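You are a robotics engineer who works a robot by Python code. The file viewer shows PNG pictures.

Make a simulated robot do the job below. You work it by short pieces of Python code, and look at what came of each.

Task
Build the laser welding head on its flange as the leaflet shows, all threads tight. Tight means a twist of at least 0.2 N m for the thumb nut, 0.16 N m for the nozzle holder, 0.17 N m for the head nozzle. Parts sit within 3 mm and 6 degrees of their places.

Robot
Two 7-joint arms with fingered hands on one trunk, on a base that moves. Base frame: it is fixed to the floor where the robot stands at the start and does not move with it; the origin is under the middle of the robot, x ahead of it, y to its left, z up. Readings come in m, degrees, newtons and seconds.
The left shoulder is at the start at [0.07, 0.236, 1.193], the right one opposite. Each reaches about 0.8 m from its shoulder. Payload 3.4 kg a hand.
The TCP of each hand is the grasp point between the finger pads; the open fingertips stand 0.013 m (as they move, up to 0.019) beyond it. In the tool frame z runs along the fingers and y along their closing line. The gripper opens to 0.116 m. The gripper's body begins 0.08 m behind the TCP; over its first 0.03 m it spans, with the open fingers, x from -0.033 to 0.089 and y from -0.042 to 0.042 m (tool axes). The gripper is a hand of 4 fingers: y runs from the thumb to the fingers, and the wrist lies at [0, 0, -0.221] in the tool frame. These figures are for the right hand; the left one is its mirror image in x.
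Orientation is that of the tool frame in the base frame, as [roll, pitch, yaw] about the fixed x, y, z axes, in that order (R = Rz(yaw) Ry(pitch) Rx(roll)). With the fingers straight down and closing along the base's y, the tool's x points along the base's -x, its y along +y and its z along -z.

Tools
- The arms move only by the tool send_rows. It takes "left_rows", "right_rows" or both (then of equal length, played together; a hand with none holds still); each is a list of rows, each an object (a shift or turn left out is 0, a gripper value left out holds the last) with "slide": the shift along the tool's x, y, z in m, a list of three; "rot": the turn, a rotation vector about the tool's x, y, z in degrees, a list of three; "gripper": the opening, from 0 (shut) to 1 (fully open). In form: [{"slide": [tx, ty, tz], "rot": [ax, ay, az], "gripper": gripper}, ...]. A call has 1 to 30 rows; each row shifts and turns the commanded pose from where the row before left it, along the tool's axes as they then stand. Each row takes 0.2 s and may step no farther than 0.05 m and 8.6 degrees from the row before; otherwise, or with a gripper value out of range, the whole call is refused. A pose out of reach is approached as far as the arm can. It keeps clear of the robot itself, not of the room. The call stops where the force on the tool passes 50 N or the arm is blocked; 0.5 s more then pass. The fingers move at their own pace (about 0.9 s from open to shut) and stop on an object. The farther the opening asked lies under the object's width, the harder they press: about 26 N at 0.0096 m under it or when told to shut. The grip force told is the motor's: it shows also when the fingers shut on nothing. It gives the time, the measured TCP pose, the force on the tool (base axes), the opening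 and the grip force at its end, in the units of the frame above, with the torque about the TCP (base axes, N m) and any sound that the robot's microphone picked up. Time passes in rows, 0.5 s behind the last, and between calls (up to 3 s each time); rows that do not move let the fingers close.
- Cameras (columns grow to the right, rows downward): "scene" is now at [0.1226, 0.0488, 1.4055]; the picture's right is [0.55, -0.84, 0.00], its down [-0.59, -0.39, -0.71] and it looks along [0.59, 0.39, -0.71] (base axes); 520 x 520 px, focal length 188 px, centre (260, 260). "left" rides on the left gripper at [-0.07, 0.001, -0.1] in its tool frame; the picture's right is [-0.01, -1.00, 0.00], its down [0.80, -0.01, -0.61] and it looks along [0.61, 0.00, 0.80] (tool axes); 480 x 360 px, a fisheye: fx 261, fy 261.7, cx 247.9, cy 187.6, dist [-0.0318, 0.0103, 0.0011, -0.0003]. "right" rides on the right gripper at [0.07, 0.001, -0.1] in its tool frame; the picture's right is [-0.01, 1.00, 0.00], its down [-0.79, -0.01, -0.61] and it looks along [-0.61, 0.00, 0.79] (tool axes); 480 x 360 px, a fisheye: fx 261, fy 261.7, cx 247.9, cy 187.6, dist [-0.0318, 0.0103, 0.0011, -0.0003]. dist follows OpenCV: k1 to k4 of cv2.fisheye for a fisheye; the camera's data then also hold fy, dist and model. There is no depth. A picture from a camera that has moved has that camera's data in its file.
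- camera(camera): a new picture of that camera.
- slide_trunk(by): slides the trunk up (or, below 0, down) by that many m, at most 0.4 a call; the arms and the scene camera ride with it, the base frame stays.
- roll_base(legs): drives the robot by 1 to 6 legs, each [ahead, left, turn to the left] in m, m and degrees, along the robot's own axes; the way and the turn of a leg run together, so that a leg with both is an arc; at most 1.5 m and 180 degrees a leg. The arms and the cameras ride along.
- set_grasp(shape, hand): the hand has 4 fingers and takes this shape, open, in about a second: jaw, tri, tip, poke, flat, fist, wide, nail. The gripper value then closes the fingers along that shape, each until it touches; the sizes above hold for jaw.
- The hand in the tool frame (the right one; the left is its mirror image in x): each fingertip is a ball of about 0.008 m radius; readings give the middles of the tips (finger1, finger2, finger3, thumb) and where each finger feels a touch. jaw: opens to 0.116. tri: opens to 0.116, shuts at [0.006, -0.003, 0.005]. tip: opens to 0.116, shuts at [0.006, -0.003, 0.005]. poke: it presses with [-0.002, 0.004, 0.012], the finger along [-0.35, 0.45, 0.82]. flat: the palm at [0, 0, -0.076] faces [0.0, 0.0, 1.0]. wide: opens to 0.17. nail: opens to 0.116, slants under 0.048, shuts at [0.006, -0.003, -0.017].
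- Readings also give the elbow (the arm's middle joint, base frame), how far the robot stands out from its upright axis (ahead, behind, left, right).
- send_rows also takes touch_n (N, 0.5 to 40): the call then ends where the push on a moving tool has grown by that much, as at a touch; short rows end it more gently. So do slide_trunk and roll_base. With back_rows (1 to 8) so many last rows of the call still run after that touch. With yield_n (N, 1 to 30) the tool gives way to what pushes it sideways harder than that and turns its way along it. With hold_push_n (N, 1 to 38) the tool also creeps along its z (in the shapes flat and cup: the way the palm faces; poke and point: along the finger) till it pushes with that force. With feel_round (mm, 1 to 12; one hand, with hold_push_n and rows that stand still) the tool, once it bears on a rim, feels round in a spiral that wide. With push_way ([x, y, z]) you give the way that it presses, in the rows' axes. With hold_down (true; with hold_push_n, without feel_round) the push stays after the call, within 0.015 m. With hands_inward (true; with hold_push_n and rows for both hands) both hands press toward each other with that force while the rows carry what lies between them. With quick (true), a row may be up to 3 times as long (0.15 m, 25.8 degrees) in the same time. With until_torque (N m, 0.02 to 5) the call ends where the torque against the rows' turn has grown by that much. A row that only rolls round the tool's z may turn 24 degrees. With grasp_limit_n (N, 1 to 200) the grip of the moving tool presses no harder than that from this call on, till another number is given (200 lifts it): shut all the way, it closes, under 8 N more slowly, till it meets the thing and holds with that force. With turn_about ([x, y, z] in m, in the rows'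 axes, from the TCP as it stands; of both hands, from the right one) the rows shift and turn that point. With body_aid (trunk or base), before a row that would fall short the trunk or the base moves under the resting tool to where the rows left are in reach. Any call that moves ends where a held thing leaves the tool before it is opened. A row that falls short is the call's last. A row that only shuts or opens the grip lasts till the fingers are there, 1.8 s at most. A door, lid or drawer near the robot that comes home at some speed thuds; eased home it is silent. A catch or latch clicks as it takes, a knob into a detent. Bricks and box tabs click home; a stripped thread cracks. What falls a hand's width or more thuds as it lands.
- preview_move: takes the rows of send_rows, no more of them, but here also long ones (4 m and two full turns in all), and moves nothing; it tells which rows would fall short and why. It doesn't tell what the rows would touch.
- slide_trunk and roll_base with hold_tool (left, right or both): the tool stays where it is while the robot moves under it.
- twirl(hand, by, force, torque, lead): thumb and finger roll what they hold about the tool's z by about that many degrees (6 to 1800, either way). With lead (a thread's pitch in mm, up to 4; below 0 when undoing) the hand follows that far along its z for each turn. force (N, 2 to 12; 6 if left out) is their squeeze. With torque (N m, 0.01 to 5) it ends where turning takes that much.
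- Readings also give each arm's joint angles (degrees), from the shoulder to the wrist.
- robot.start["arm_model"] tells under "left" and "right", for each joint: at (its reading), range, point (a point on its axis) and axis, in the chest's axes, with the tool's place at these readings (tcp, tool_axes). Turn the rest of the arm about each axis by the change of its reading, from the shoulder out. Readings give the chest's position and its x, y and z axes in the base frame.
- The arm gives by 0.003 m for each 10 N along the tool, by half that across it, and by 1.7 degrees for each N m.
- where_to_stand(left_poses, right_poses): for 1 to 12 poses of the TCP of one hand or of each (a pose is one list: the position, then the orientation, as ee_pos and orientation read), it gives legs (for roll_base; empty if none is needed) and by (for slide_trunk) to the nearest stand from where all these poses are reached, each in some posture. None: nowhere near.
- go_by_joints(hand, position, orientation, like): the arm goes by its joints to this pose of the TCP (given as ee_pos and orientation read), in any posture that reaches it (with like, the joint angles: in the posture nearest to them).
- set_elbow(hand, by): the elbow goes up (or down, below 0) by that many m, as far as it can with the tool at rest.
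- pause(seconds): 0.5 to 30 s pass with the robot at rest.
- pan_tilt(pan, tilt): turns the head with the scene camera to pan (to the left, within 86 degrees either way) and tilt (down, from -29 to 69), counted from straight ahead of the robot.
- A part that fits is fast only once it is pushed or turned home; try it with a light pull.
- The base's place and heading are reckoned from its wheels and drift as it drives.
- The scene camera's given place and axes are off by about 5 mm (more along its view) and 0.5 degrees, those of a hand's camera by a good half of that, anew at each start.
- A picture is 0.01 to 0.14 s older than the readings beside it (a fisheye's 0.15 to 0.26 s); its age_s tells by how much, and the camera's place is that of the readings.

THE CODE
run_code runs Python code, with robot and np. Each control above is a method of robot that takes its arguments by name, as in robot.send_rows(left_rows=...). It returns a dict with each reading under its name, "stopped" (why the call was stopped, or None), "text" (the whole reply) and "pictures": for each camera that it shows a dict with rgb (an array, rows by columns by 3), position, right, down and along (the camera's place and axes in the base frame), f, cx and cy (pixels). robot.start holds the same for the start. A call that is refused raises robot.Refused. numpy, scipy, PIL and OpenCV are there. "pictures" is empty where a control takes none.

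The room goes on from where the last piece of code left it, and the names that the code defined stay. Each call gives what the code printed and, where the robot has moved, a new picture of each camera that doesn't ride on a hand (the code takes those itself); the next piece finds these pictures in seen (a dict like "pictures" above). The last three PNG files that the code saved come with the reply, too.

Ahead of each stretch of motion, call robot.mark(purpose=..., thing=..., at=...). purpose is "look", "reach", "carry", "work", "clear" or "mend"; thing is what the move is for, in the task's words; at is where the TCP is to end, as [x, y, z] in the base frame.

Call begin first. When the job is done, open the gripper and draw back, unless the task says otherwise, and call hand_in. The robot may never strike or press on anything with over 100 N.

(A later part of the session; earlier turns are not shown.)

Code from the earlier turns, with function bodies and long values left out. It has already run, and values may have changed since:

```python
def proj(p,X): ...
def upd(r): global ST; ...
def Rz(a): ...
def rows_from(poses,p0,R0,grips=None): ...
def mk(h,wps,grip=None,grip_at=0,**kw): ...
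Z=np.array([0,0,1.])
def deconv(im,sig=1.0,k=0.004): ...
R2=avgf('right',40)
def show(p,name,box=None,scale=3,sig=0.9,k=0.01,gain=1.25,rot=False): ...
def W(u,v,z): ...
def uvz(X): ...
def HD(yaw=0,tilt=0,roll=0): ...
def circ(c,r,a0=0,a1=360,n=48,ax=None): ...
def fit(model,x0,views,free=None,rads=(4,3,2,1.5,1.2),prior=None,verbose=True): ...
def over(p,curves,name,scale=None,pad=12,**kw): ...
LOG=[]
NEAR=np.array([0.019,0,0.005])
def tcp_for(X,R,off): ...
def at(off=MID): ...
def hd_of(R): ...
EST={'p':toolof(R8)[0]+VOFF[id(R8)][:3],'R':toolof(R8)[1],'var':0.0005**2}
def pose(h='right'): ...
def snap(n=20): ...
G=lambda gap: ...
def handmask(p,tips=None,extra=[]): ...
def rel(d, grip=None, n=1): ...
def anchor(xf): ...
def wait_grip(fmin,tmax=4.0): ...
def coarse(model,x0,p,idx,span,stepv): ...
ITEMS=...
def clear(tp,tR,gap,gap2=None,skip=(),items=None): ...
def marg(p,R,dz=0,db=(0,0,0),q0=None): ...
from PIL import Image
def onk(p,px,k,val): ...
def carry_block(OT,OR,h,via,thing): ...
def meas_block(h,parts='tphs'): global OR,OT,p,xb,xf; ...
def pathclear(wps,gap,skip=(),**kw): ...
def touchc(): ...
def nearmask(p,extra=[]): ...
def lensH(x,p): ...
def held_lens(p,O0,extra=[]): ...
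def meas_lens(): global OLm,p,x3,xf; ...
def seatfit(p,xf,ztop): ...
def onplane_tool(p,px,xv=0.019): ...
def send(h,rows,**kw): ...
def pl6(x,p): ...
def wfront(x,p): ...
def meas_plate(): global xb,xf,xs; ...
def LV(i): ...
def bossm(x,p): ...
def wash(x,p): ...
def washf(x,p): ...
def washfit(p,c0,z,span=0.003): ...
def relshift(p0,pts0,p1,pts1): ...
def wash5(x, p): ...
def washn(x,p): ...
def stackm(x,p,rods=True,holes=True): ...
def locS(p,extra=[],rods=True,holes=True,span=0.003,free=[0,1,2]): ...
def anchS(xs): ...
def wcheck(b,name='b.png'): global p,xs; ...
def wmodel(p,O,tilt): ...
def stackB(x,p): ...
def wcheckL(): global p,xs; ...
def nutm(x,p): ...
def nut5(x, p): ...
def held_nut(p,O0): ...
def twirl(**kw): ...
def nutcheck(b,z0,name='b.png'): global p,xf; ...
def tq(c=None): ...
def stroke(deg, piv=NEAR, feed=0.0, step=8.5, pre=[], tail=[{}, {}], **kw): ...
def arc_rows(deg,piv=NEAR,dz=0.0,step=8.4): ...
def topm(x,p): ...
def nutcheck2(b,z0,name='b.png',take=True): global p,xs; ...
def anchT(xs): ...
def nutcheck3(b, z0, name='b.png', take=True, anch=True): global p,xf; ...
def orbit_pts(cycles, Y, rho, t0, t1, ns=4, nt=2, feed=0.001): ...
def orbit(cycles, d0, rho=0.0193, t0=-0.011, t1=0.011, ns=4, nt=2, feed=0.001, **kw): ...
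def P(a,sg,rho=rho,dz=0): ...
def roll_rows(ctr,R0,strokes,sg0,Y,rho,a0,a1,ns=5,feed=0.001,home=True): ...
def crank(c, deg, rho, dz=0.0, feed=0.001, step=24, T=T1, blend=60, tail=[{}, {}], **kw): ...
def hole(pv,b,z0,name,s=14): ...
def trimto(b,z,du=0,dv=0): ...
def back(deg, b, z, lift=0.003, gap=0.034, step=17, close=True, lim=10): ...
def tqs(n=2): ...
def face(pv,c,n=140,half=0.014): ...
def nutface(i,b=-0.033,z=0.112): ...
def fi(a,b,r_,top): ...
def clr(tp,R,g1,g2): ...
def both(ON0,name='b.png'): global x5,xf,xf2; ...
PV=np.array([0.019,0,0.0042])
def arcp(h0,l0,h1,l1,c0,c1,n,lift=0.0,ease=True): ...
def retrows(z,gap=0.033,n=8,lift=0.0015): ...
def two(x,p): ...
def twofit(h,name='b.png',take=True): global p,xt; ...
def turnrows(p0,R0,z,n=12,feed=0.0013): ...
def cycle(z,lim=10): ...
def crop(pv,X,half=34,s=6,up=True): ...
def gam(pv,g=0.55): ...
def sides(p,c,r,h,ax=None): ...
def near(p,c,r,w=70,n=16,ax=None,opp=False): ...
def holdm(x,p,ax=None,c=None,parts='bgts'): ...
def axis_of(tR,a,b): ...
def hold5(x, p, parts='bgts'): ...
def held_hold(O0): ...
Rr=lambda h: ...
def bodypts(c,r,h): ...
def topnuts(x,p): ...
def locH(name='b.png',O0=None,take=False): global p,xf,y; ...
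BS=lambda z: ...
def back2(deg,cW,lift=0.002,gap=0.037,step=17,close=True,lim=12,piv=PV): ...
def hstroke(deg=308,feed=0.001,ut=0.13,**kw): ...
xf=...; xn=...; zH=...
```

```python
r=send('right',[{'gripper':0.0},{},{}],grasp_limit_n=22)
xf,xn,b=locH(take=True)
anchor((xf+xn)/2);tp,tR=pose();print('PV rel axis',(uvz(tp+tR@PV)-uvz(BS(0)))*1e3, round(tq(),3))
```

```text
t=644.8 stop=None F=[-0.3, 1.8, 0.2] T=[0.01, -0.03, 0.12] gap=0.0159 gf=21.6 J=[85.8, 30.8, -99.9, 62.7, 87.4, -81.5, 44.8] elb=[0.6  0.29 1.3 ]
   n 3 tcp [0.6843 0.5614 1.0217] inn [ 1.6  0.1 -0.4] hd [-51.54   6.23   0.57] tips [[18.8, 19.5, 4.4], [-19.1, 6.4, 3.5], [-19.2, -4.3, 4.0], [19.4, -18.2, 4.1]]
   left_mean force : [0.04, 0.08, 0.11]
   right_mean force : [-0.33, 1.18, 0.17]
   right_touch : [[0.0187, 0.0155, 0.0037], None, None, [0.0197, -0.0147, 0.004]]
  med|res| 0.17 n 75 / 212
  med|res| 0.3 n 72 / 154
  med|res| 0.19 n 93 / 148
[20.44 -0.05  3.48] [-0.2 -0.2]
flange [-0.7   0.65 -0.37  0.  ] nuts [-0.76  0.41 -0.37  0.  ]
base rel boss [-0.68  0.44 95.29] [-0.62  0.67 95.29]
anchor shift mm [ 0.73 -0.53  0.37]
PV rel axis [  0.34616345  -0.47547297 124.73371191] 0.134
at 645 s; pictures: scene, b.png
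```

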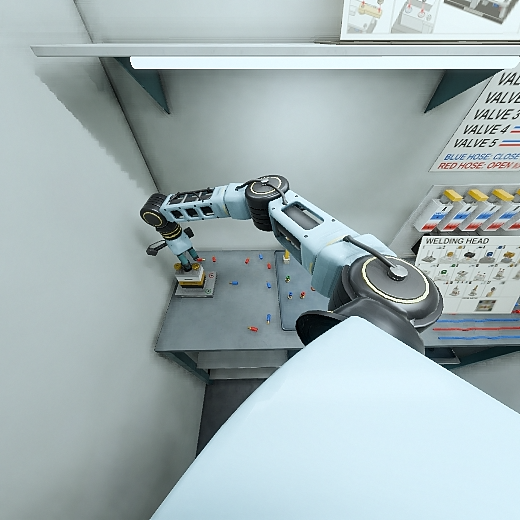

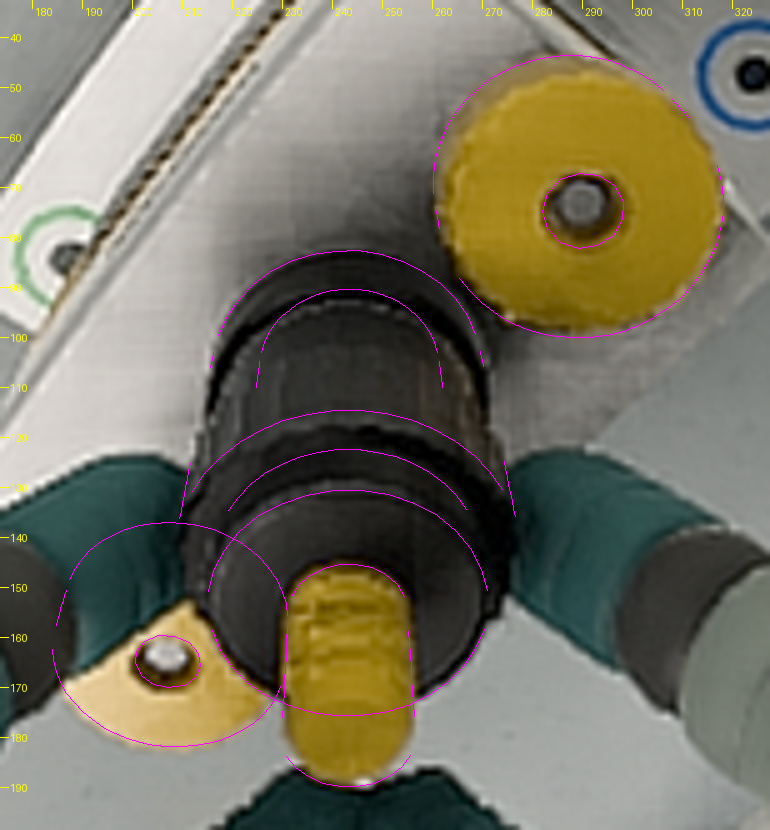

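```python
r=stroke(36,piv=PV,feed=0.001,step=2.4,until_torque=0.13,tail=[])
tqs(2)
```

```text
t=646.3 turned 6.9 stop=stopped in row 4 (right hand): the torque grew by the amount asked; the commanded pose is now the measured one [] F=[-0.4  2.   0.2] T=[0.02, -0.01, 0.23] Tnut=0.242 gf=22.3 J=[85.4, 30.5, -99.3, 62.2, 87.4, -82.4, 51.2] inn=[ 0.5  1.3 -0.8]
   tips [[18.8, 19.5, 4.4], [-19.1, 6.4, 3.5], [-19.2, -4.3, 4.0], [17.7, -19.2, 3.7]] touch [[0.0178, 0.0156, 0.0037], None, None, [0.0193, -0.0158, 0.0035]] {}
Tnut [0.242 0.21  0.222] mean 0.225
at 647 s; pictures: scene
```

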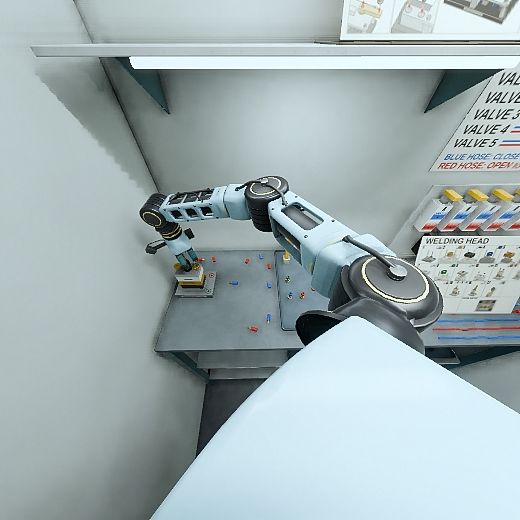

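```python
def views_of(X,n=6,maxd=0.25,half=28,s=7,name='a.png',cols=3,g=0.8):
    cand=[]
    for i in range(len(LOG)):
        try: pv=LV(i)
        except Exception: continue
        c=proj(pv,np.array([X]))[0];dist=np.linalg.norm(pv['position']-X)
        if np.dot(X-pv['position'],pv['along'])<=0: continue
        if 25<c[0]<455 and 25<c[1]<300 and dist<maxd and not(c[1]>120 and (60<c[0]<215 or 275<c[0]<425)): cand.append((round(float(dist),3),i))
    out=[];seen_=[]
    for d_,i in sorted(cand):
        q=LV(i)['position']
        if all(np.linalg.norm(q-s_)>0.015 for s_ in seen_): out.append(i);seen_.append(q)
    out=out[:n];w=2*half*s;S=Image.new('RGB',(w*cols,w*int(np.ceil(len(out)/cols))))
    for k,i in enumerate(out):
        pv=LV(i);c=proj(pv,np.array([X]))[0];d=(255*np.clip(deconv(pv['f32'],0.9,0.01)/255.,0,1)**g).astype(np.uint8)
        S.paste(Image.fromarray(d).crop((int(c[0])-half,int(c[1])-half,int(c[0])+half,int(c[1])+half)).resize((w,w),Image.BICUBIC),(w*(k%cols),w*(k//cols)))
    S.save(name);print(out,[np.round(uvz(LV(i)['position']-X),3).tolist() for i in out]);return out
vr=views_of(W(0.7527,-0.090,0.860),name='a.png',g=1.2)
vn=views_of(W(0.668,0.083,0.870),name='b.png',half=40,s=5)
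show(R2,'c.png',box=(170,0,330,90),scale=8,rot=True,gain=1.0)
```

```text
[1, 100, 98, 53, 35, 32] [[-0.015, -0.015, 0.107], [-0.045, 0.08, 0.102], [-0.046, 0.078, 0.125], [-0.139, 0.032, 0.154], [-0.102, 0.151, 0.114], [-0.101, 0.149, 0.145]]
[35, 157, 32, 156, 54, 49] [[-0.017, -0.022, 0.104], [-0.043, 0.013, 0.115], [-0.016, -0.024, 0.135], [-0.043, 0.012, 0.137], [-0.056, -0.141, 0.109], [-0.01, -0.162, 0.104]]
at 647 s; pictures: a.png, b.png, c.png
```

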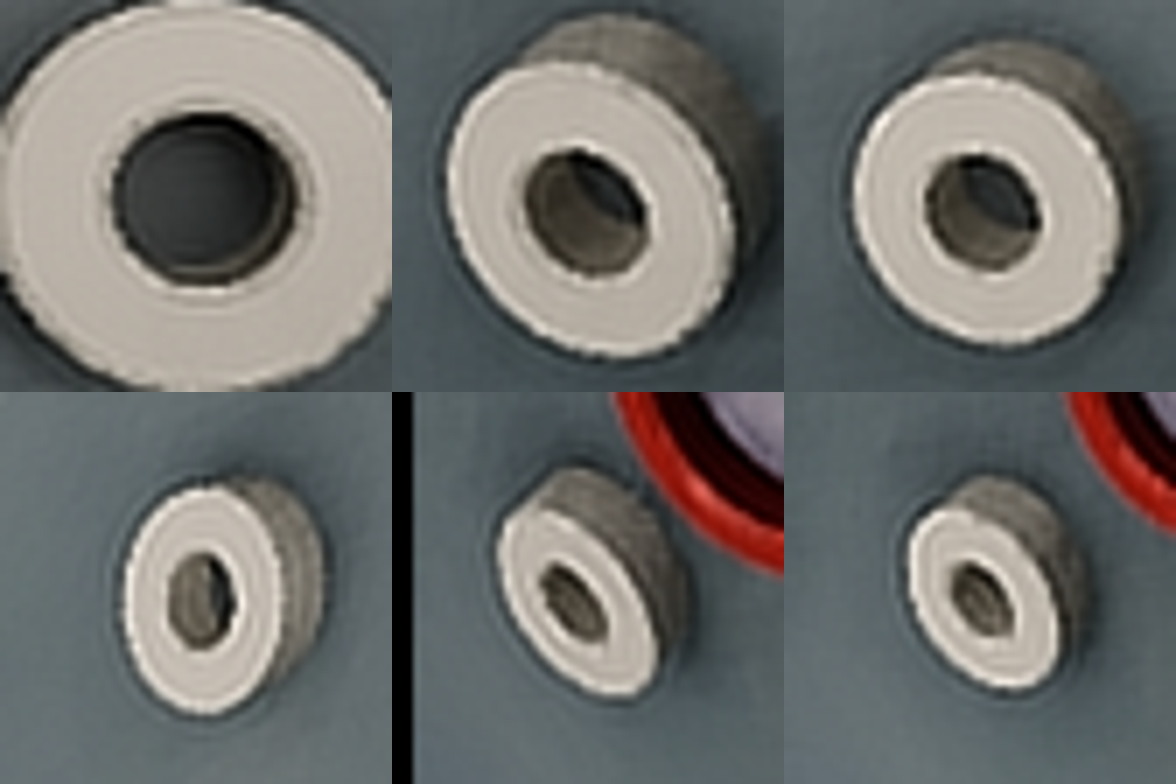

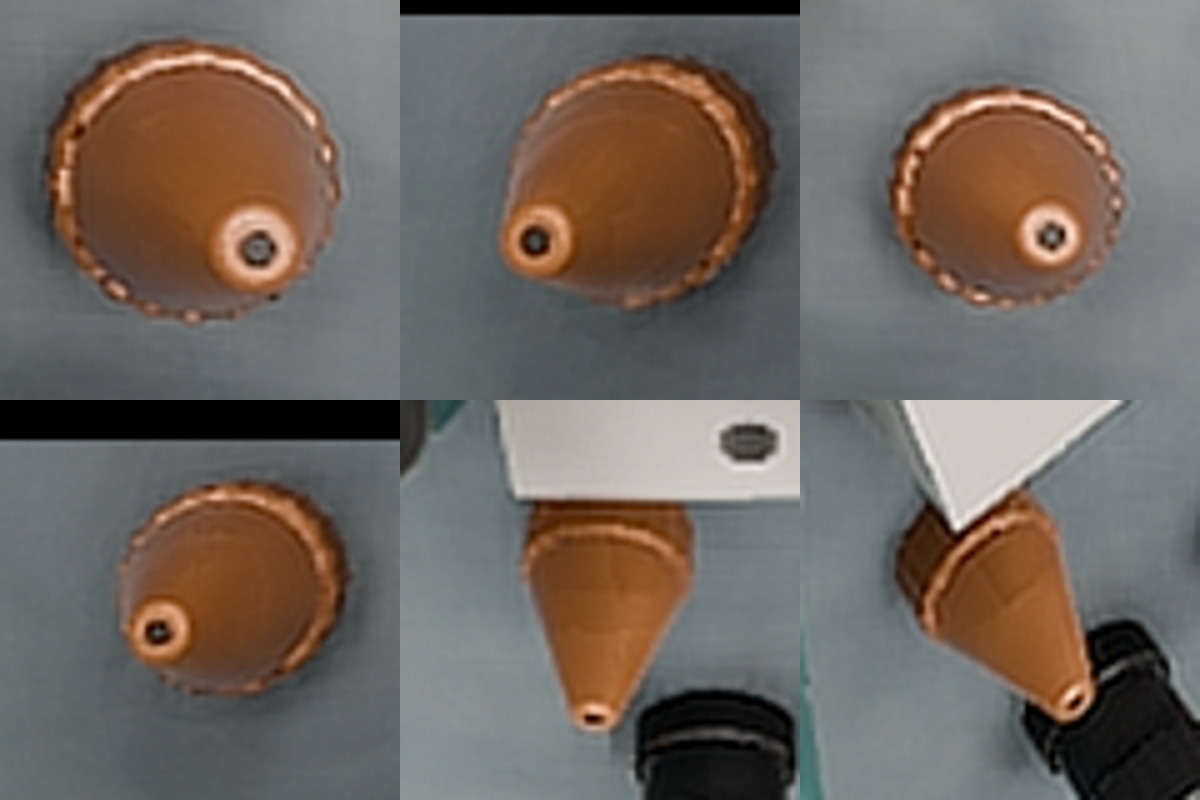

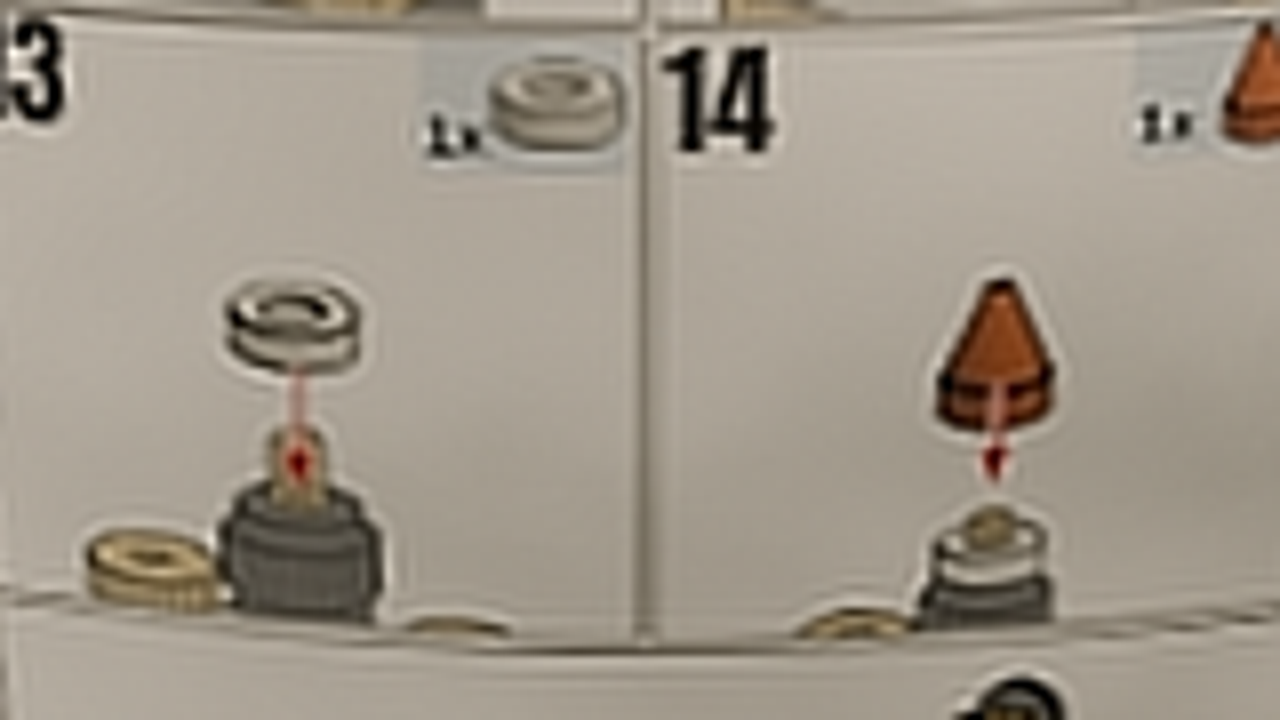

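```python
print(LOG[90].keys())
idx=list(range(78,102))
S=Image.new('RGB',(240*6,240*4))
from PIL import ImageDraw
for k,i in enumerate(idx):
    pv=LV(i);d=np.clip(pv['f32']*1.3,0,255).astype(np.uint8)
    im=Image.fromarray(d).crop((184,80,304,200)).resize((240,240),Image.BICUBIC);ImageDraw.Draw(im).text((3,3),f"{i} z{uvz(pv['tp'])[2]:.4f} l{hd_of(pv['tR'])[1]:.0f}",fill=(255,0,255));S.paste(im,(240*(k%6),240*(k//6)))
S.save('a.png')
idx=list(range(0,24))
S=Image.new('RGB',(240*6,240*4))
for k,i in enumerate(idx):
    pv=LV(i);d=np.clip(pv['f32']*1.3,0,255).astype(np.uint8)
    im=Image.fromarray(d).crop((184,80,304,200)).resize((240,240),Image.BICUBIC);ImageDraw.Draw(im).text((3,3),f"{i} z{uvz(pv['tp'])[2]:.4f} l{hd_of(pv['tR'])[1]:.0f}",fill=(255,0,255));S.paste(im,(240*(k%6),240*(k//6)))
S.save('b.png')
```

```text
dict_keys(['position', 'right', 'down', 'along', 'f', 'cx', 'cy', 'fy', 'dist', 'model', 'age_s', 'rgb', 'f32', 'st', 'dc', 'est'])
Traceback (most recent call last):
  File "code250", line 12, in <module>
    pv=LV(i);d=np.clip(pv['f32']*1.3,0,255).astype(np.uint8)
  File "code136", line 1, in LV
    def LV(i): q=LOG[i];return view(q,*q['est'])
                                       ~^^^^^^^
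KeyError: 'est'
at 647 s; pictures: a.png
```

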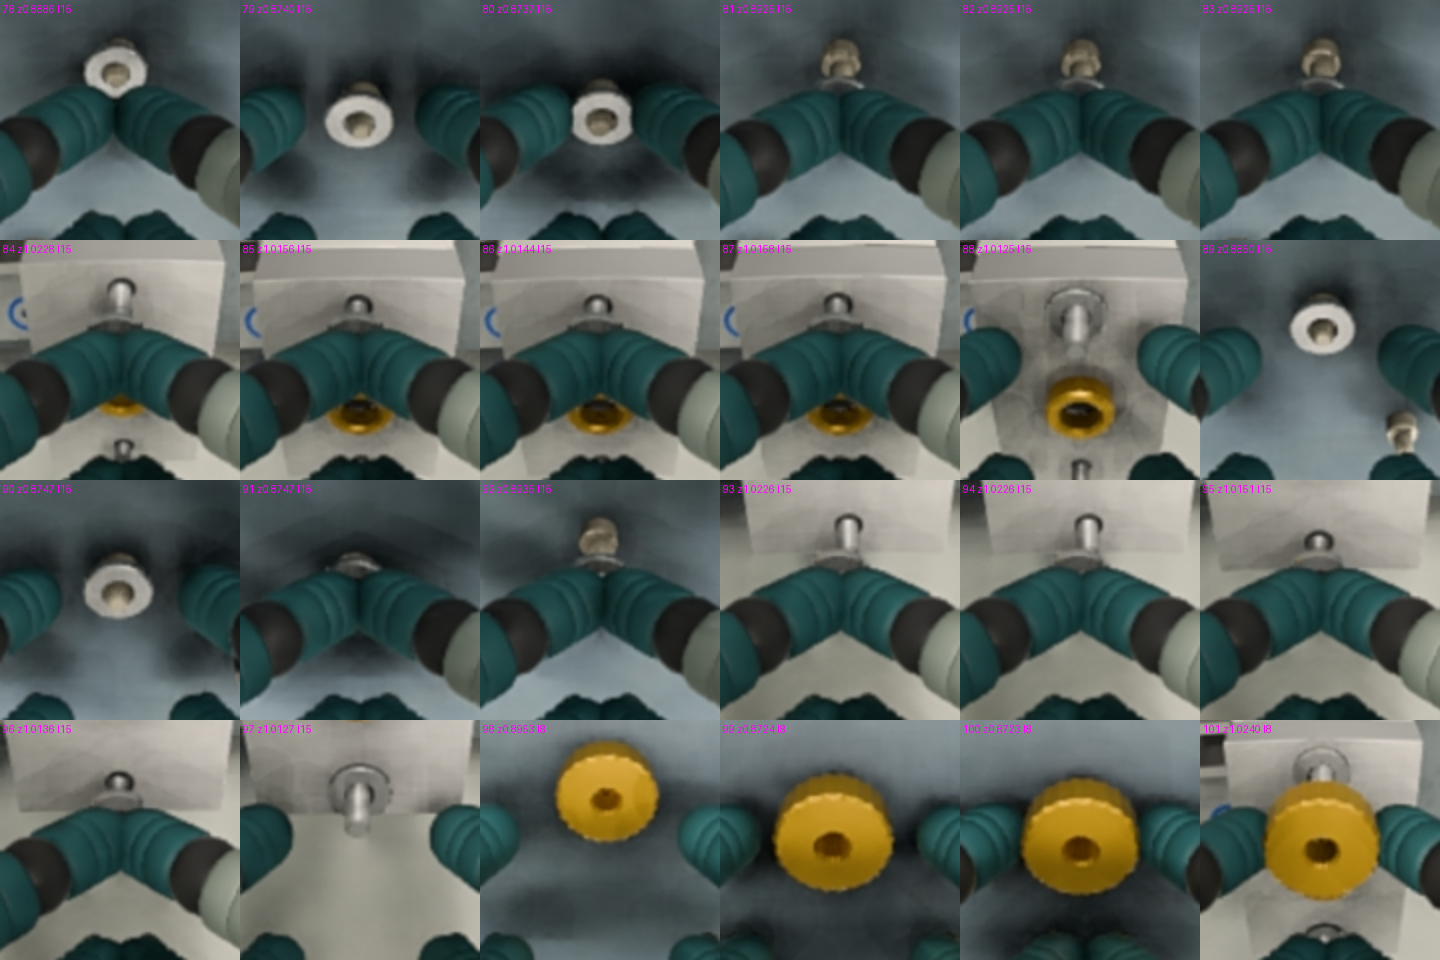

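```python
for i in list(range(0,32))+list(range(74,102)):
    s=LOG[i].get('st')
    if s and s.get('right_touch'):
        t=[None if a is None else (np.array(a)*1e3).round(1).tolist() for a in s['right_touch']]
        f=(np.array(s['right_fingertips'])*1e3).round(1)
        print(i,s['time'],s['right_shape'],'gf',s['right_gripper_force'],'tips',f[0].tolist(),f[3].tolist(),'touch',t)
```

```text
2 33.5 tip gf 0.1 tips [19.8, 20.2, 5.3] [19.2, -21.3, 4.4] touch [None, [-19.1, 16.5, 6.4], [-17.8, -17.9, 4.3], None]
3 40.5 tip gf 0.1 tips [19.1, 21.3, 4.7] [19.2, -21.3, 4.4] touch [None, [-18.6, 17.2, 5.0], [-18.2, -16.5, 4.6], None]
4 42.3 tip gf 0.0 tips [19.1, 21.3, 4.7] [19.2, -21.3, 4.4] touch [None, [-18.0, 17.3, 4.3], [-18.0, -17.0, 5.5], None]
5 46.6 tip gf 0.0 tips [19.3, 14.3, 5.0] [19.7, -15.2, 3.6] touch [None, [-16.8, 12.7, 8.7], [-16.0, -13.9, 8.4], None]
6 48.5 tip gf 0.1 tips [18.5, 15.8, 5.1] [19.7, -15.2, 3.6] touch [None, [-15.2, 12.3, 9.5], [-14.7, -12.6, 7.3], None]
9 54.0 tip gf 0.0 tips [18.7, 23.1, 6.1] [18.5, -24.3, 5.0] touch [None, [-18.8, 16.8, 4.5], [-18.1, -18.1, 4.7], None]
10 56.7 tip gf 0.2 tips [18.7, 23.1, 6.1] [18.5, -24.3, 5.0] touch [[15.7, 17.1, 4.9], None, None, None]
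15 68.7 tip gf 15.3 tips [19.2, 23.0, 3.2] [18.9, -23.1, 4.1] touch [[18.6, 17.5, 3.8], None, None, [18.8, -17.6, 5.6]]
16 71.4 tip gf 15.0 tips [19.2, 23.0, 3.2] [18.9, -23.1, 4.1] touch [[17.8, 17.8, 3.6], None, None, [19.0, -17.6, 4.7]]
17 73.3 tip gf 14.7 tips [19.2, 23.0, 3.2] [18.9, -22.3, 3.6] touch [[18.2, 18.2, 4.0], None, None, [19.3, -16.2, 4.8]]
20 78.8 tip gf 15.4 tips [19.0, 23.2, 4.0] [18.2, -21.7, 3.6] touch [[18.2, 18.0, 3.2], None, None, [19.2, -16.2, 3.9]]
23 89.9 jaw gf 13.6 tips [19.6, 11.6, 3.5] [18.6, -10.9, 3.0] touch [[14.5, 10.4, 3.9], [-13.9, 10.1, 3.6], [-13.7, -12.3, 2.4], [15.0, -8.7, 3.5]]
24 94.6 jaw gf 14.9 tips [18.8, 11.6, 3.3] [19.1, -11.0, 3.8] touch [[14.5, 8.4, 2.6], [-14.1, 10.1, 3.6], [-13.9, -11.3, 2.7], [15.1, -8.0, 4.2]]
25 99.9 jaw gf 15.1 tips [18.8, 11.6, 3.3] [19.2, -11.1, 3.3] touch [[14.0, 8.8, 2.9], [-15.3, 10.0, 3.4], [-13.9, -11.4, 3.2], [14.7, -7.6, 3.3]]
28 110.5 jaw gf 20.3 tips [18.9, 31.8, 4.8] [17.9, -31.1, 4.2] touch [[19.3, 27.6, 4.8], [-19.3, 26.2, 5.2], [-18.4, -27.0, 4.3], [17.9, -26.5, 3.1]]
29 116.4 jaw gf 19.9 tips [18.9, 31.8, 4.8] [17.9, -31.1, 4.2] touch [[18.7, 27.1, 5.5], [-18.5, 26.7, 4.3], [-18.3, -26.9, 4.0], [18.0, -26.9, 4.2]]
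30 125.0 jaw gf 19.9 tips [18.9, 31.8, 4.8] [19.3, -32.0, 4.7] touch [[19.2, 27.6, 4.8], [-19.0, 26.9, 3.6], [-18.9, -26.8, 4.6], [18.7, -27.4, 4.8]]
76 251.6 tip gf 0.0 tips [18.7, 21.0, 5.3] [18.7, -21.1, 5.2] touch [[23.0, 23.0, 14.4], None, None, None]
77 252.9 tip gf 8.2 tips [19.1, 14.2, 5.0] [18.2, -15.5, 5.0] touch [[20.2, 13.2, 11.8], None, None, [16.8, -7.6, 6.3]]
80 257.1 tip gf 15.6 tips [19.4, 14.5, 4.6] [18.7, -12.5, 5.1] touch [[19.2, 9.1, 7.1], None, None, [18.7, -7.2, 5.5]]
81 258.8 tip gf 16.5 tips [19.0, 5.0, 2.0] [19.2, -5.6, 0.6] touch [[18.9, 5.1, 8.9], None, None, [18.6, -6.4, 8.5]]
82 258.8 tip gf 16.5 tips [19.0, 5.0, 2.0] [19.2, -5.6, 0.6] touch [[18.9, 5.1, 8.9], None, None, [18.6, -6.4, 8.5]]
83 260.8 tip gf 16.0 tips [19.0, 5.0, 2.0] [19.2, -5.6, 0.6] touch [[19.0, 5.4, 8.9], None, None, [20.0, -5.5, 7.4]]
84 266.1 tip gf 16.0 tips [19.0, 5.0, 2.0] [17.5, -5.0, 1.2] touch [[18.4, 4.0, 8.5], None, None, [18.6, -5.7, 7.4]]
85 268.0 tip gf 16.1 tips [19.0, 5.0, 2.0] [17.5, -5.0, 1.2] touch [[19.1, 4.3, 8.6], None, None, [19.4, -5.7, 7.7]]
86 269.3 tip gf 16.4 tips [19.0, 5.0, 2.0] [17.5, -5.0, 1.2] touch [[19.1, 4.0, 8.1], None, None, [18.5, -5.8, 8.5]]
87 270.8 tip gf 16.6 tips [19.0, 5.0, 2.0] [17.5, -5.0, 1.2] touch [[18.9, 4.0, 8.3], None, None, [19.0, -7.0, 7.9]]
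91 281.0 tip gf 15.8 tips [18.8, 5.7, 0.7] [19.0, -6.6, 2.0] touch [[20.3, 6.5, 10.5], None, None, [18.0, -6.4, 9.2]]
92 282.8 tip gf 15.8 tips [18.7, 6.4, 1.6] [18.7, -4.7, 2.2] touch [[18.6, 6.2, 10.5], None, None, [19.8, -6.9, 8.6]]
93 288.3 tip gf 16.0 tips [19.2, 5.4, 2.0] [18.7, -4.7, 2.2] touch [[19.4, 5.6, 8.6], None, None, [18.2, -5.5, 9.3]]
94 288.3 tip gf 16.0 tips [19.2, 5.4, 2.0] [18.7, -4.7, 2.2] touch [[19.4, 5.6, 8.6], None, None, [18.2, -5.5, 9.3]]
95 290.3 tip gf 15.9 tips [19.2, 5.4, 2.0] [18.7, -4.7, 2.2] touch [[18.6, 5.9, 8.7], None, None, [19.8, -4.9, 9.1]]
96 291.6 tip gf 16.2 tips [19.2, 5.4, 2.0] [18.7, -4.7, 2.2] touch [[19.0, 6.1, 8.2], None, None, [19.1, -5.0, 9.0]]
100 301.6 tip gf 12.5 tips [19.2, 19.2, 4.2] [19.3, -19.4, 5.7] touch [[17.8, 13.1, 4.7], None, None, [19.6, -11.6, 5.6]]
101 307.4 tip gf 13.1 tips [18.6, 17.6, 3.7] [18.4, -16.7, 4.7] touch [[18.2, 12.9, 4.6], None, None, [19.2, -11.7, 3.3]]
at 647 s; pictures: none, as the robot has not moved
```

```python
ITEMS['holderS']=[fi(0,0,0.0147,0.1308),fi(0,0,0.0115,0.1375),fi(0,0,0.005,0.1537)]
p0,R0=pose();Rp=HD(-45,7);RX=np.array([0.7527,-0.090,0.8553])
hov=tcp_for(W(*RX)+Z*0.055,Rp,NEAR)
wps=[(p0+Z*0.03,R0),(W(0.685,0.50,1.075),R0),(W(0.68,0.16,1.02),HD(-50,7)),(W(0.72,-0.05,0.95),Rp),(hov,Rp)]
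print(pathclear(wps,0.037),clear(hov,Rp,0.116))
rows=mk('right',wps);o=robot.preview_move(right_rows=rows+rel(np.zeros(3)))['text'];print(len(rows),o[:60]);print(marg(hov-Z*0.068,Rp,q0=[40,90,-90,80,80,-50,0]))
```

```text
('holderS', np.float64(6.0)) [('rimR', np.float64(41.0)), ('wallB', np.float64(54.0))]
23 every row is in reach
right fingertips at the last pose, as 
(11, array([ -1.,  90., -77.,  57., 153., -29., -62.]))
at 647 s; pictures: scene
```

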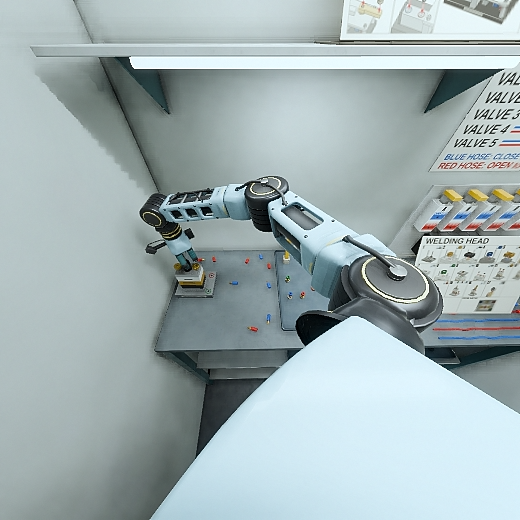

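```python
for hd,ln in ((-45,7),(-70,7),(-90,7),(-20,7)):
    Rp=HD(hd,ln);hov=tcp_for(W(*RX)+Z*0.055,Rp,NEAR)
    wps=[(p0+Z*0.03,R0),(W(0.685,0.50,1.075),R0),(W(0.68,0.16,1.02),HD((hd-58)/2,7)),(W(0.72,-0.05,0.95),Rp),(hov,Rp),(hov-Z*0.072,Rp)]
    rows=mk('right',wps);o=robot.preview_move(right_rows=rows[:30])['text'];print(hd,len(rows),o[:200].split('\n')[0],marg(hov-Z*0.070,Rp,q0=[40,90,-90,80,80,-50,0]))
```

```text
-45 25 every row is in reach (11, array([ -5.,  90., -73.,  57., 153., -29., -62.]))
-70 25 every row is in reach (17, array([ -7.,  89., -70.,  56., 147., -31., -32.]))
-90 25 every row is in reach (20, array([ -9.,  89., -67.,  55., 144., -34., -11.]))
-20 25 every row is in reach (3, array([ -4.,  90., -74.,  57., 161., -28., -94.]))
at 647 s; pictures: scene
```

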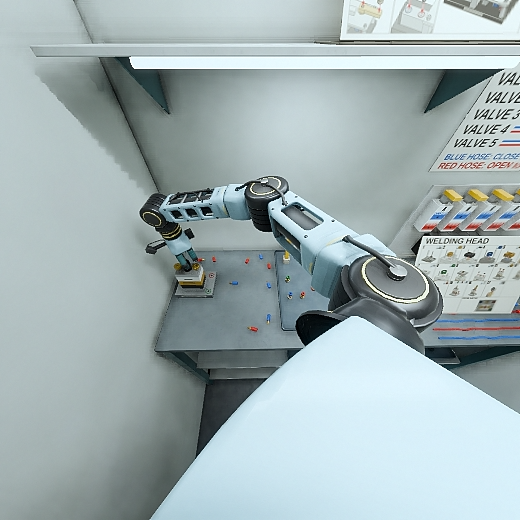

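```python
Rp=HD(-65,7);hov=tcp_for(W(*RX)+Z*0.040,Rp,NEAR)
wps=[(p0+Z*0.03,R0),(W(0.685,0.50,1.075),R0),(W(0.68,0.16,1.02),HD(-62,7)),(W(0.725,-0.055,0.94),Rp),(hov,Rp)]
print(pathclear(wps,0.037),clear(hov,Rp,0.116))
robot.mark(purpose='reach',thing='ceramic ring',at=hov.tolist())
r=send('right',[{'gripper':G(0.037)}]+mk('right',wps,grip=G(0.07),grip_at=12)+[{}])
r=upd(robot.set_grasp(shape='nail',hand='right'));print(r['right_finger_gap'],(np.array(r['right_fingertips'])*1e3).round(1).tolist())
p=snap();show(p,'a.png',scale=2)
```

```text
('holderS', np.float64(6.1)) [('rimR', np.float64(34.0)), ('rimB', np.float64(44.2))]
t=654.2 stop=None F=[0.2, 0.6, 0.9] T=[-0.04, 0.01, 0.03] gap=0.0716 gf=0.0 J=[97.1, 112.1, -135.7, 67.3, 96.1, -50.9, -17.9] elb=[ 0.5  -0.06  1.3 ]
   n 25 tcp [ 0.7611 -0.1053  0.9013] inn [ 0.9  1.6 -1.6] hd [-65.06   6.96  -0.08] tips [[19.0, 43.5, 5.2], [-19.1, 43.0, 4.9], [-19.2, -42.9, 4.8], [19.4, -43.7, 5.2]]
0.1158 [[18.8, 66.3, 4.5], [-18.8, 66.0, 4.6], [-19.4, -66.7, 5.5], [19.2, -66.1, 5.5]]
at 655 s; pictures: scene, a.png
```

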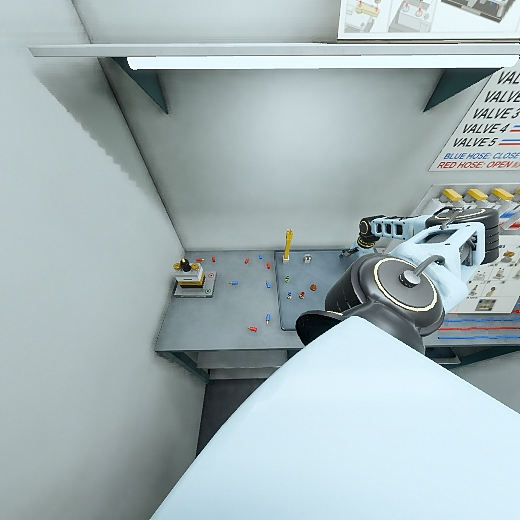

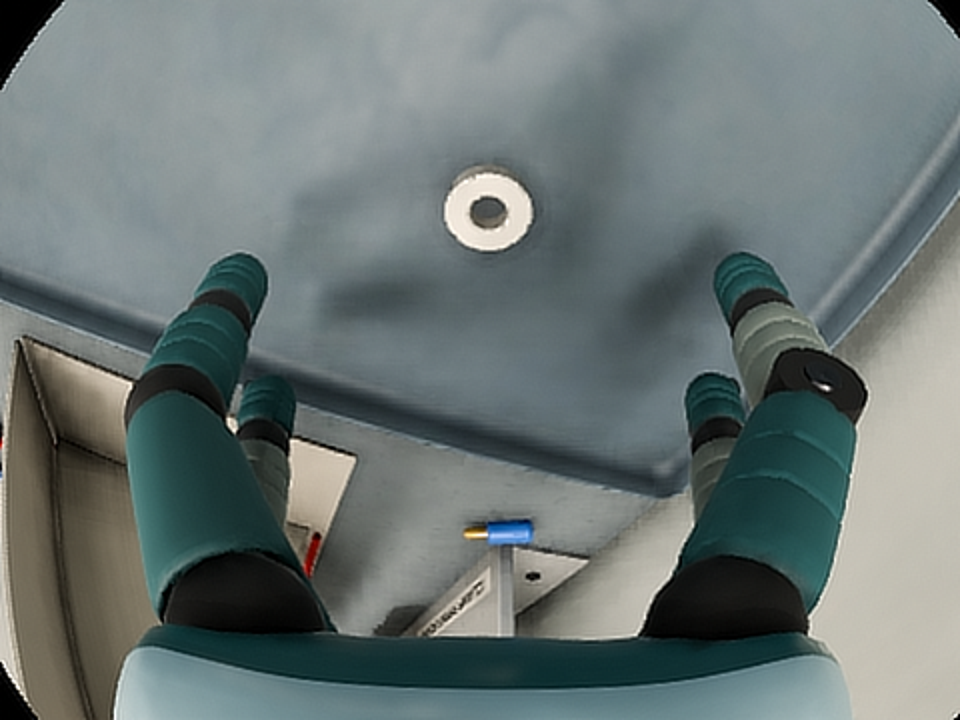

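```python
def ringm(x,p,ax=None,c=None):
    c=W(*x[:3]) if c is None else c
    return [circ(c,x[3],n=40,ax=ax),circ(c,x[4],n=20,ax=ax)]
def ringm2(x,p): return ringm(x,p)+near(p,W(x[0],x[1],0.8556),x[3],55)
vs=[LV(i) for i in (1,100,98,53)]
for v in vs: v['mask']=handmask(v)
p['mask']=None;p.pop('mask')
x=fit(ringm2,np.array([0.7527,-0.090,0.8632,0.012,0.0053]),vs[1:],rads=(3,2,1.5,1.2));print(x.round(4));RD=x[3:].copy();zR=x[2]
x=coarse(ringm,x,p,[0,1],[0.004,0.004],[0.0005]*2);x=fit(ringm,x,[p],free=[0,1],rads=(2,1.5,1.2));print(x.round(4));xr=x.copy()
p0,R0=pose();tg=tcp_for(W(x[0],x[1],0.8553+0.022),R0,NEAR);d=tg-p0
robot.mark(purpose='reach',thing='ceramic ring',at=(tg-Z*0.03).tolist())
r=send('right',rel(d,grip=G(0.034),n=4)+[{},{}])
p=snap();show(p,'a.png',scale=2.5)
```

```text
med|res| 0.34 n 201 / 228
[ 0.7521 -0.0893  0.8625  0.0121  0.0052]
  med|res| 0.1 n 60 / 60
[ 0.7532 -0.0885  0.8625  0.0121  0.0052]
t=657.0 stop=None F=[0.0, 0.1, -0.4] T=[0.0, 0.02, 0.01] gap=0.0299 gf=0.0 J=[101.1, 109.7, -143.1, 64.1, 99.3, -47.9, -19.3] elb=[ 0.51 -0.05  1.29]
   n 6 tcp [ 0.7608 -0.1052  0.8845] inn [-0.4 -0.2 -0.3] hd [-65.11   6.92  -0.11] tips [[19.3, 22.2, -17.4], [-19.4, 22.3, -16.5], [-19.4, -22.3, -17.2], [19.5, -22.2, -18.1]]
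   left_mean force : [0.27, -0.1, -0.33]
   right_mean force : [0.26, 0.27, -0.49]
at 657 s; pictures: scene, a.png
```

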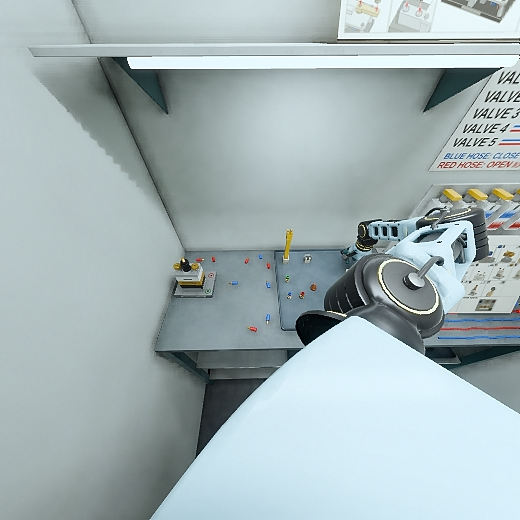

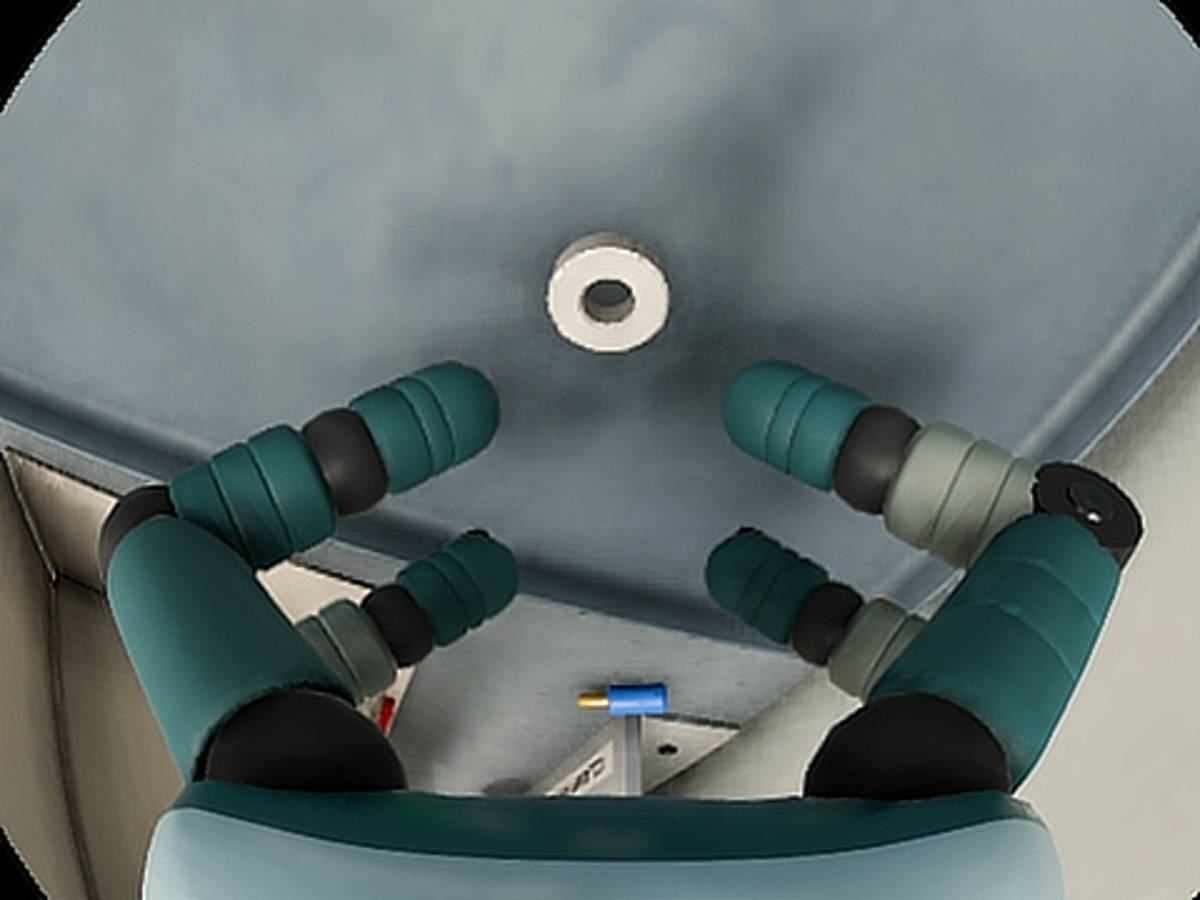

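```python
NN=np.array([0.0193,0,-0.0173])
x=fit(ringm,xr,[p],free=[0,1],rads=(3,2,1.5,1.2));print(x.round(4));xr=x.copy()
p0,R0=pose();tg=tcp_for(W(x[0],x[1],0.8553+0.013),R0,NN);d=tg-p0
rows=rel(d*np.array([1,1,0.5]),grip=G(0.039))+rel(Z*d[2]*0.35)+rel(Z*d[2]*0.15)+[{},{}]
print(robot.preview_move(right_rows=rows+rel(-Z*0.008))['text'][:80])
r=send('right',rows)
p=snap();p['mask']=None;p.pop('mask')
x=fit(ringm,xr,[p],free=[0,1,2],rads=(3,2,1.5,1.2),prior=lambda y:np.array([(y[2]-zR)*700]));print(x.round(4),(at(NN)-x[:3])*1e3)
over(p,ringm(x,p),'b.png',pad=50)
```

```text
med|res| 0.16 n 60 / 60
[ 0.7524 -0.088   0.8625  0.0121  0.0052]
every row is in reach
right fingertips at the last pose, as now bent (base frame
t=658.2 stop=None F=[0.9, -0.1, -0.1] T=[0.01, -0.02, -0.01] gap=0.0382 gf=0.0 J=[72.2, 90.9, -147.7, 56.6, 145.5, -31.8, -36.9] elb=[ 0.56 -0.    1.3 ]
   n 5 tcp [ 0.7613 -0.1079  0.8534] inn [-0.2 -1.9 -0.1] hd [-65.11   6.9   -0.11] tips [[19.1, 25.6, -16.1], [-19.2, 26.3, -15.7], [-18.7, -25.5, -15.6], [19.8, -26.4, -16.2]]
   left_mean force : [0.24, 0.07, -0.19]
   right_mean force : [0.33, -0.12, -0.42]
  med|res| 0.19 n 58 / 60
[ 0.7526 -0.0884  0.8623  0.0121  0.0052] [-0.2169583  -0.16988992  5.9243343 ]
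at 658 s; pictures: scene, b.png
```

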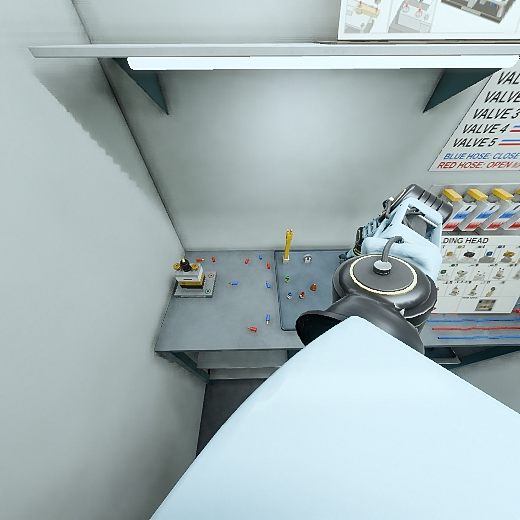

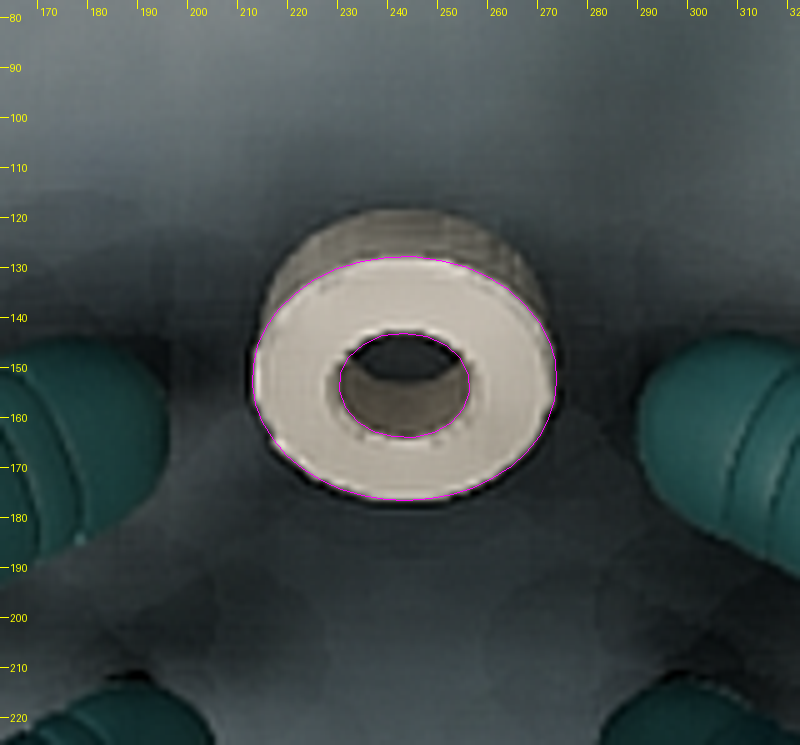

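```python
xr=x.copy()
r=send('right',rel(-Z*0.008,n=6),touch_n=2.5)
print('tip centre over floor',(at(NN)[2]-0.8553)*1e3)
r=send('right',[{'gripper':0.0},{},{},{},{}],grasp_limit_n=5,hold_push_n=3)
print(r['text'][-400:])
print('tip centre over floor',(at(NN)[2]-0.8553)*1e3,(uvz(np.array(r['right_ee_pos'])+EST['R']@NN)[2]-0.8553)*1e3)
p=snap();show(p,'a.png',box=(160,90,330,240),scale=6)
```

```text
t=659.8 stop=stopped in row 5 (right hand): the force on the tool changed by as much as was asked; the commanded pose now lies on the row's line, as far along as the tool got F=[0.2, -0.1, 1.3] T=[0.04, -0.01, -0.01] gap=0.0381 gf=0.0 J=[69.7, 89.5, -147.3, 55.8, 149.2, -31.4, -38.7] elb=[0.57 0.01 1.3 ]
   n 6 tcp [ 0.7608 -0.1085  0.8501] inn [-0.4 -0.6  4.6] hd [-65.07   6.93  -0.2 ] tips [[19.1, 25.6, -16.1], [-19.2, 26.3, -15.7], [-18.7, -25.5, -15.6], [19.8, -26.4, -16.2]]
   right_touch : [[0.0225, 0.0252, -0.0076], None, None, [0.0236, -0.0247, -0.0073]]
   stopped in row 5 (right hand) : the force on the tool changed by as much as was asked; the commanded pose now lies on the row's line, as far along as the tool got
tip centre over floor 9.60566454030043
t=663.1 stop=None F=[0.6, 0.0, 2.3] T=[0.06, 0.05, 0.01] gap=0.0125 gf=4.4 J=[68.1, 88.3, -147.7, 54.8, 153.0, -31.2, -40.8] elb=[0.57 0.01 1.3 ]
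   n 5 tcp [ 0.7608 -0.1085  0.8501] inn [ 1.  -0.  -2.1] hd [-65.07   6.93  -0.2 ] tips [[19.0, 18.6, -17.9], [-19.5, 6.6, -18.2], [-19.4, -6.6, -18.6], [18.3, -16.9, -17.6]]
   left_mean force : [0.16, 0.07, 0.07]
   right_mean force : [-0.13, 0.22, 3.09]
   right_touch : [[0.0194, 0.0115, -0.0166], None, None, [0.0185, -0.0115, -0.016]]
0.8]
right_elbow: [0.5434, 0.1671, 1.2975]
right joints allow a turn about the tool's z of: [210.0, -130.0]
trunk travel left (down, up): [-0.836, 0.104]
robot x, y, heading: [0.0421, 0.2892, 66.8]
stands out: [0.263, 0.263, 0.318, 0.778]
chest position: [0.0455, 0.2915, 1.3289]
chest axes: [[0.3937, 0.9193, -0.0002], [-0.9193, 0.3937, 0.0011], [0.0011, -0.0003, 1.0]]
head pan, tilt: [-50.0, 50.0]
tip centre over floor 9.60566454030043 6.545260050696222
at 663 s; pictures: scene, a.png
```

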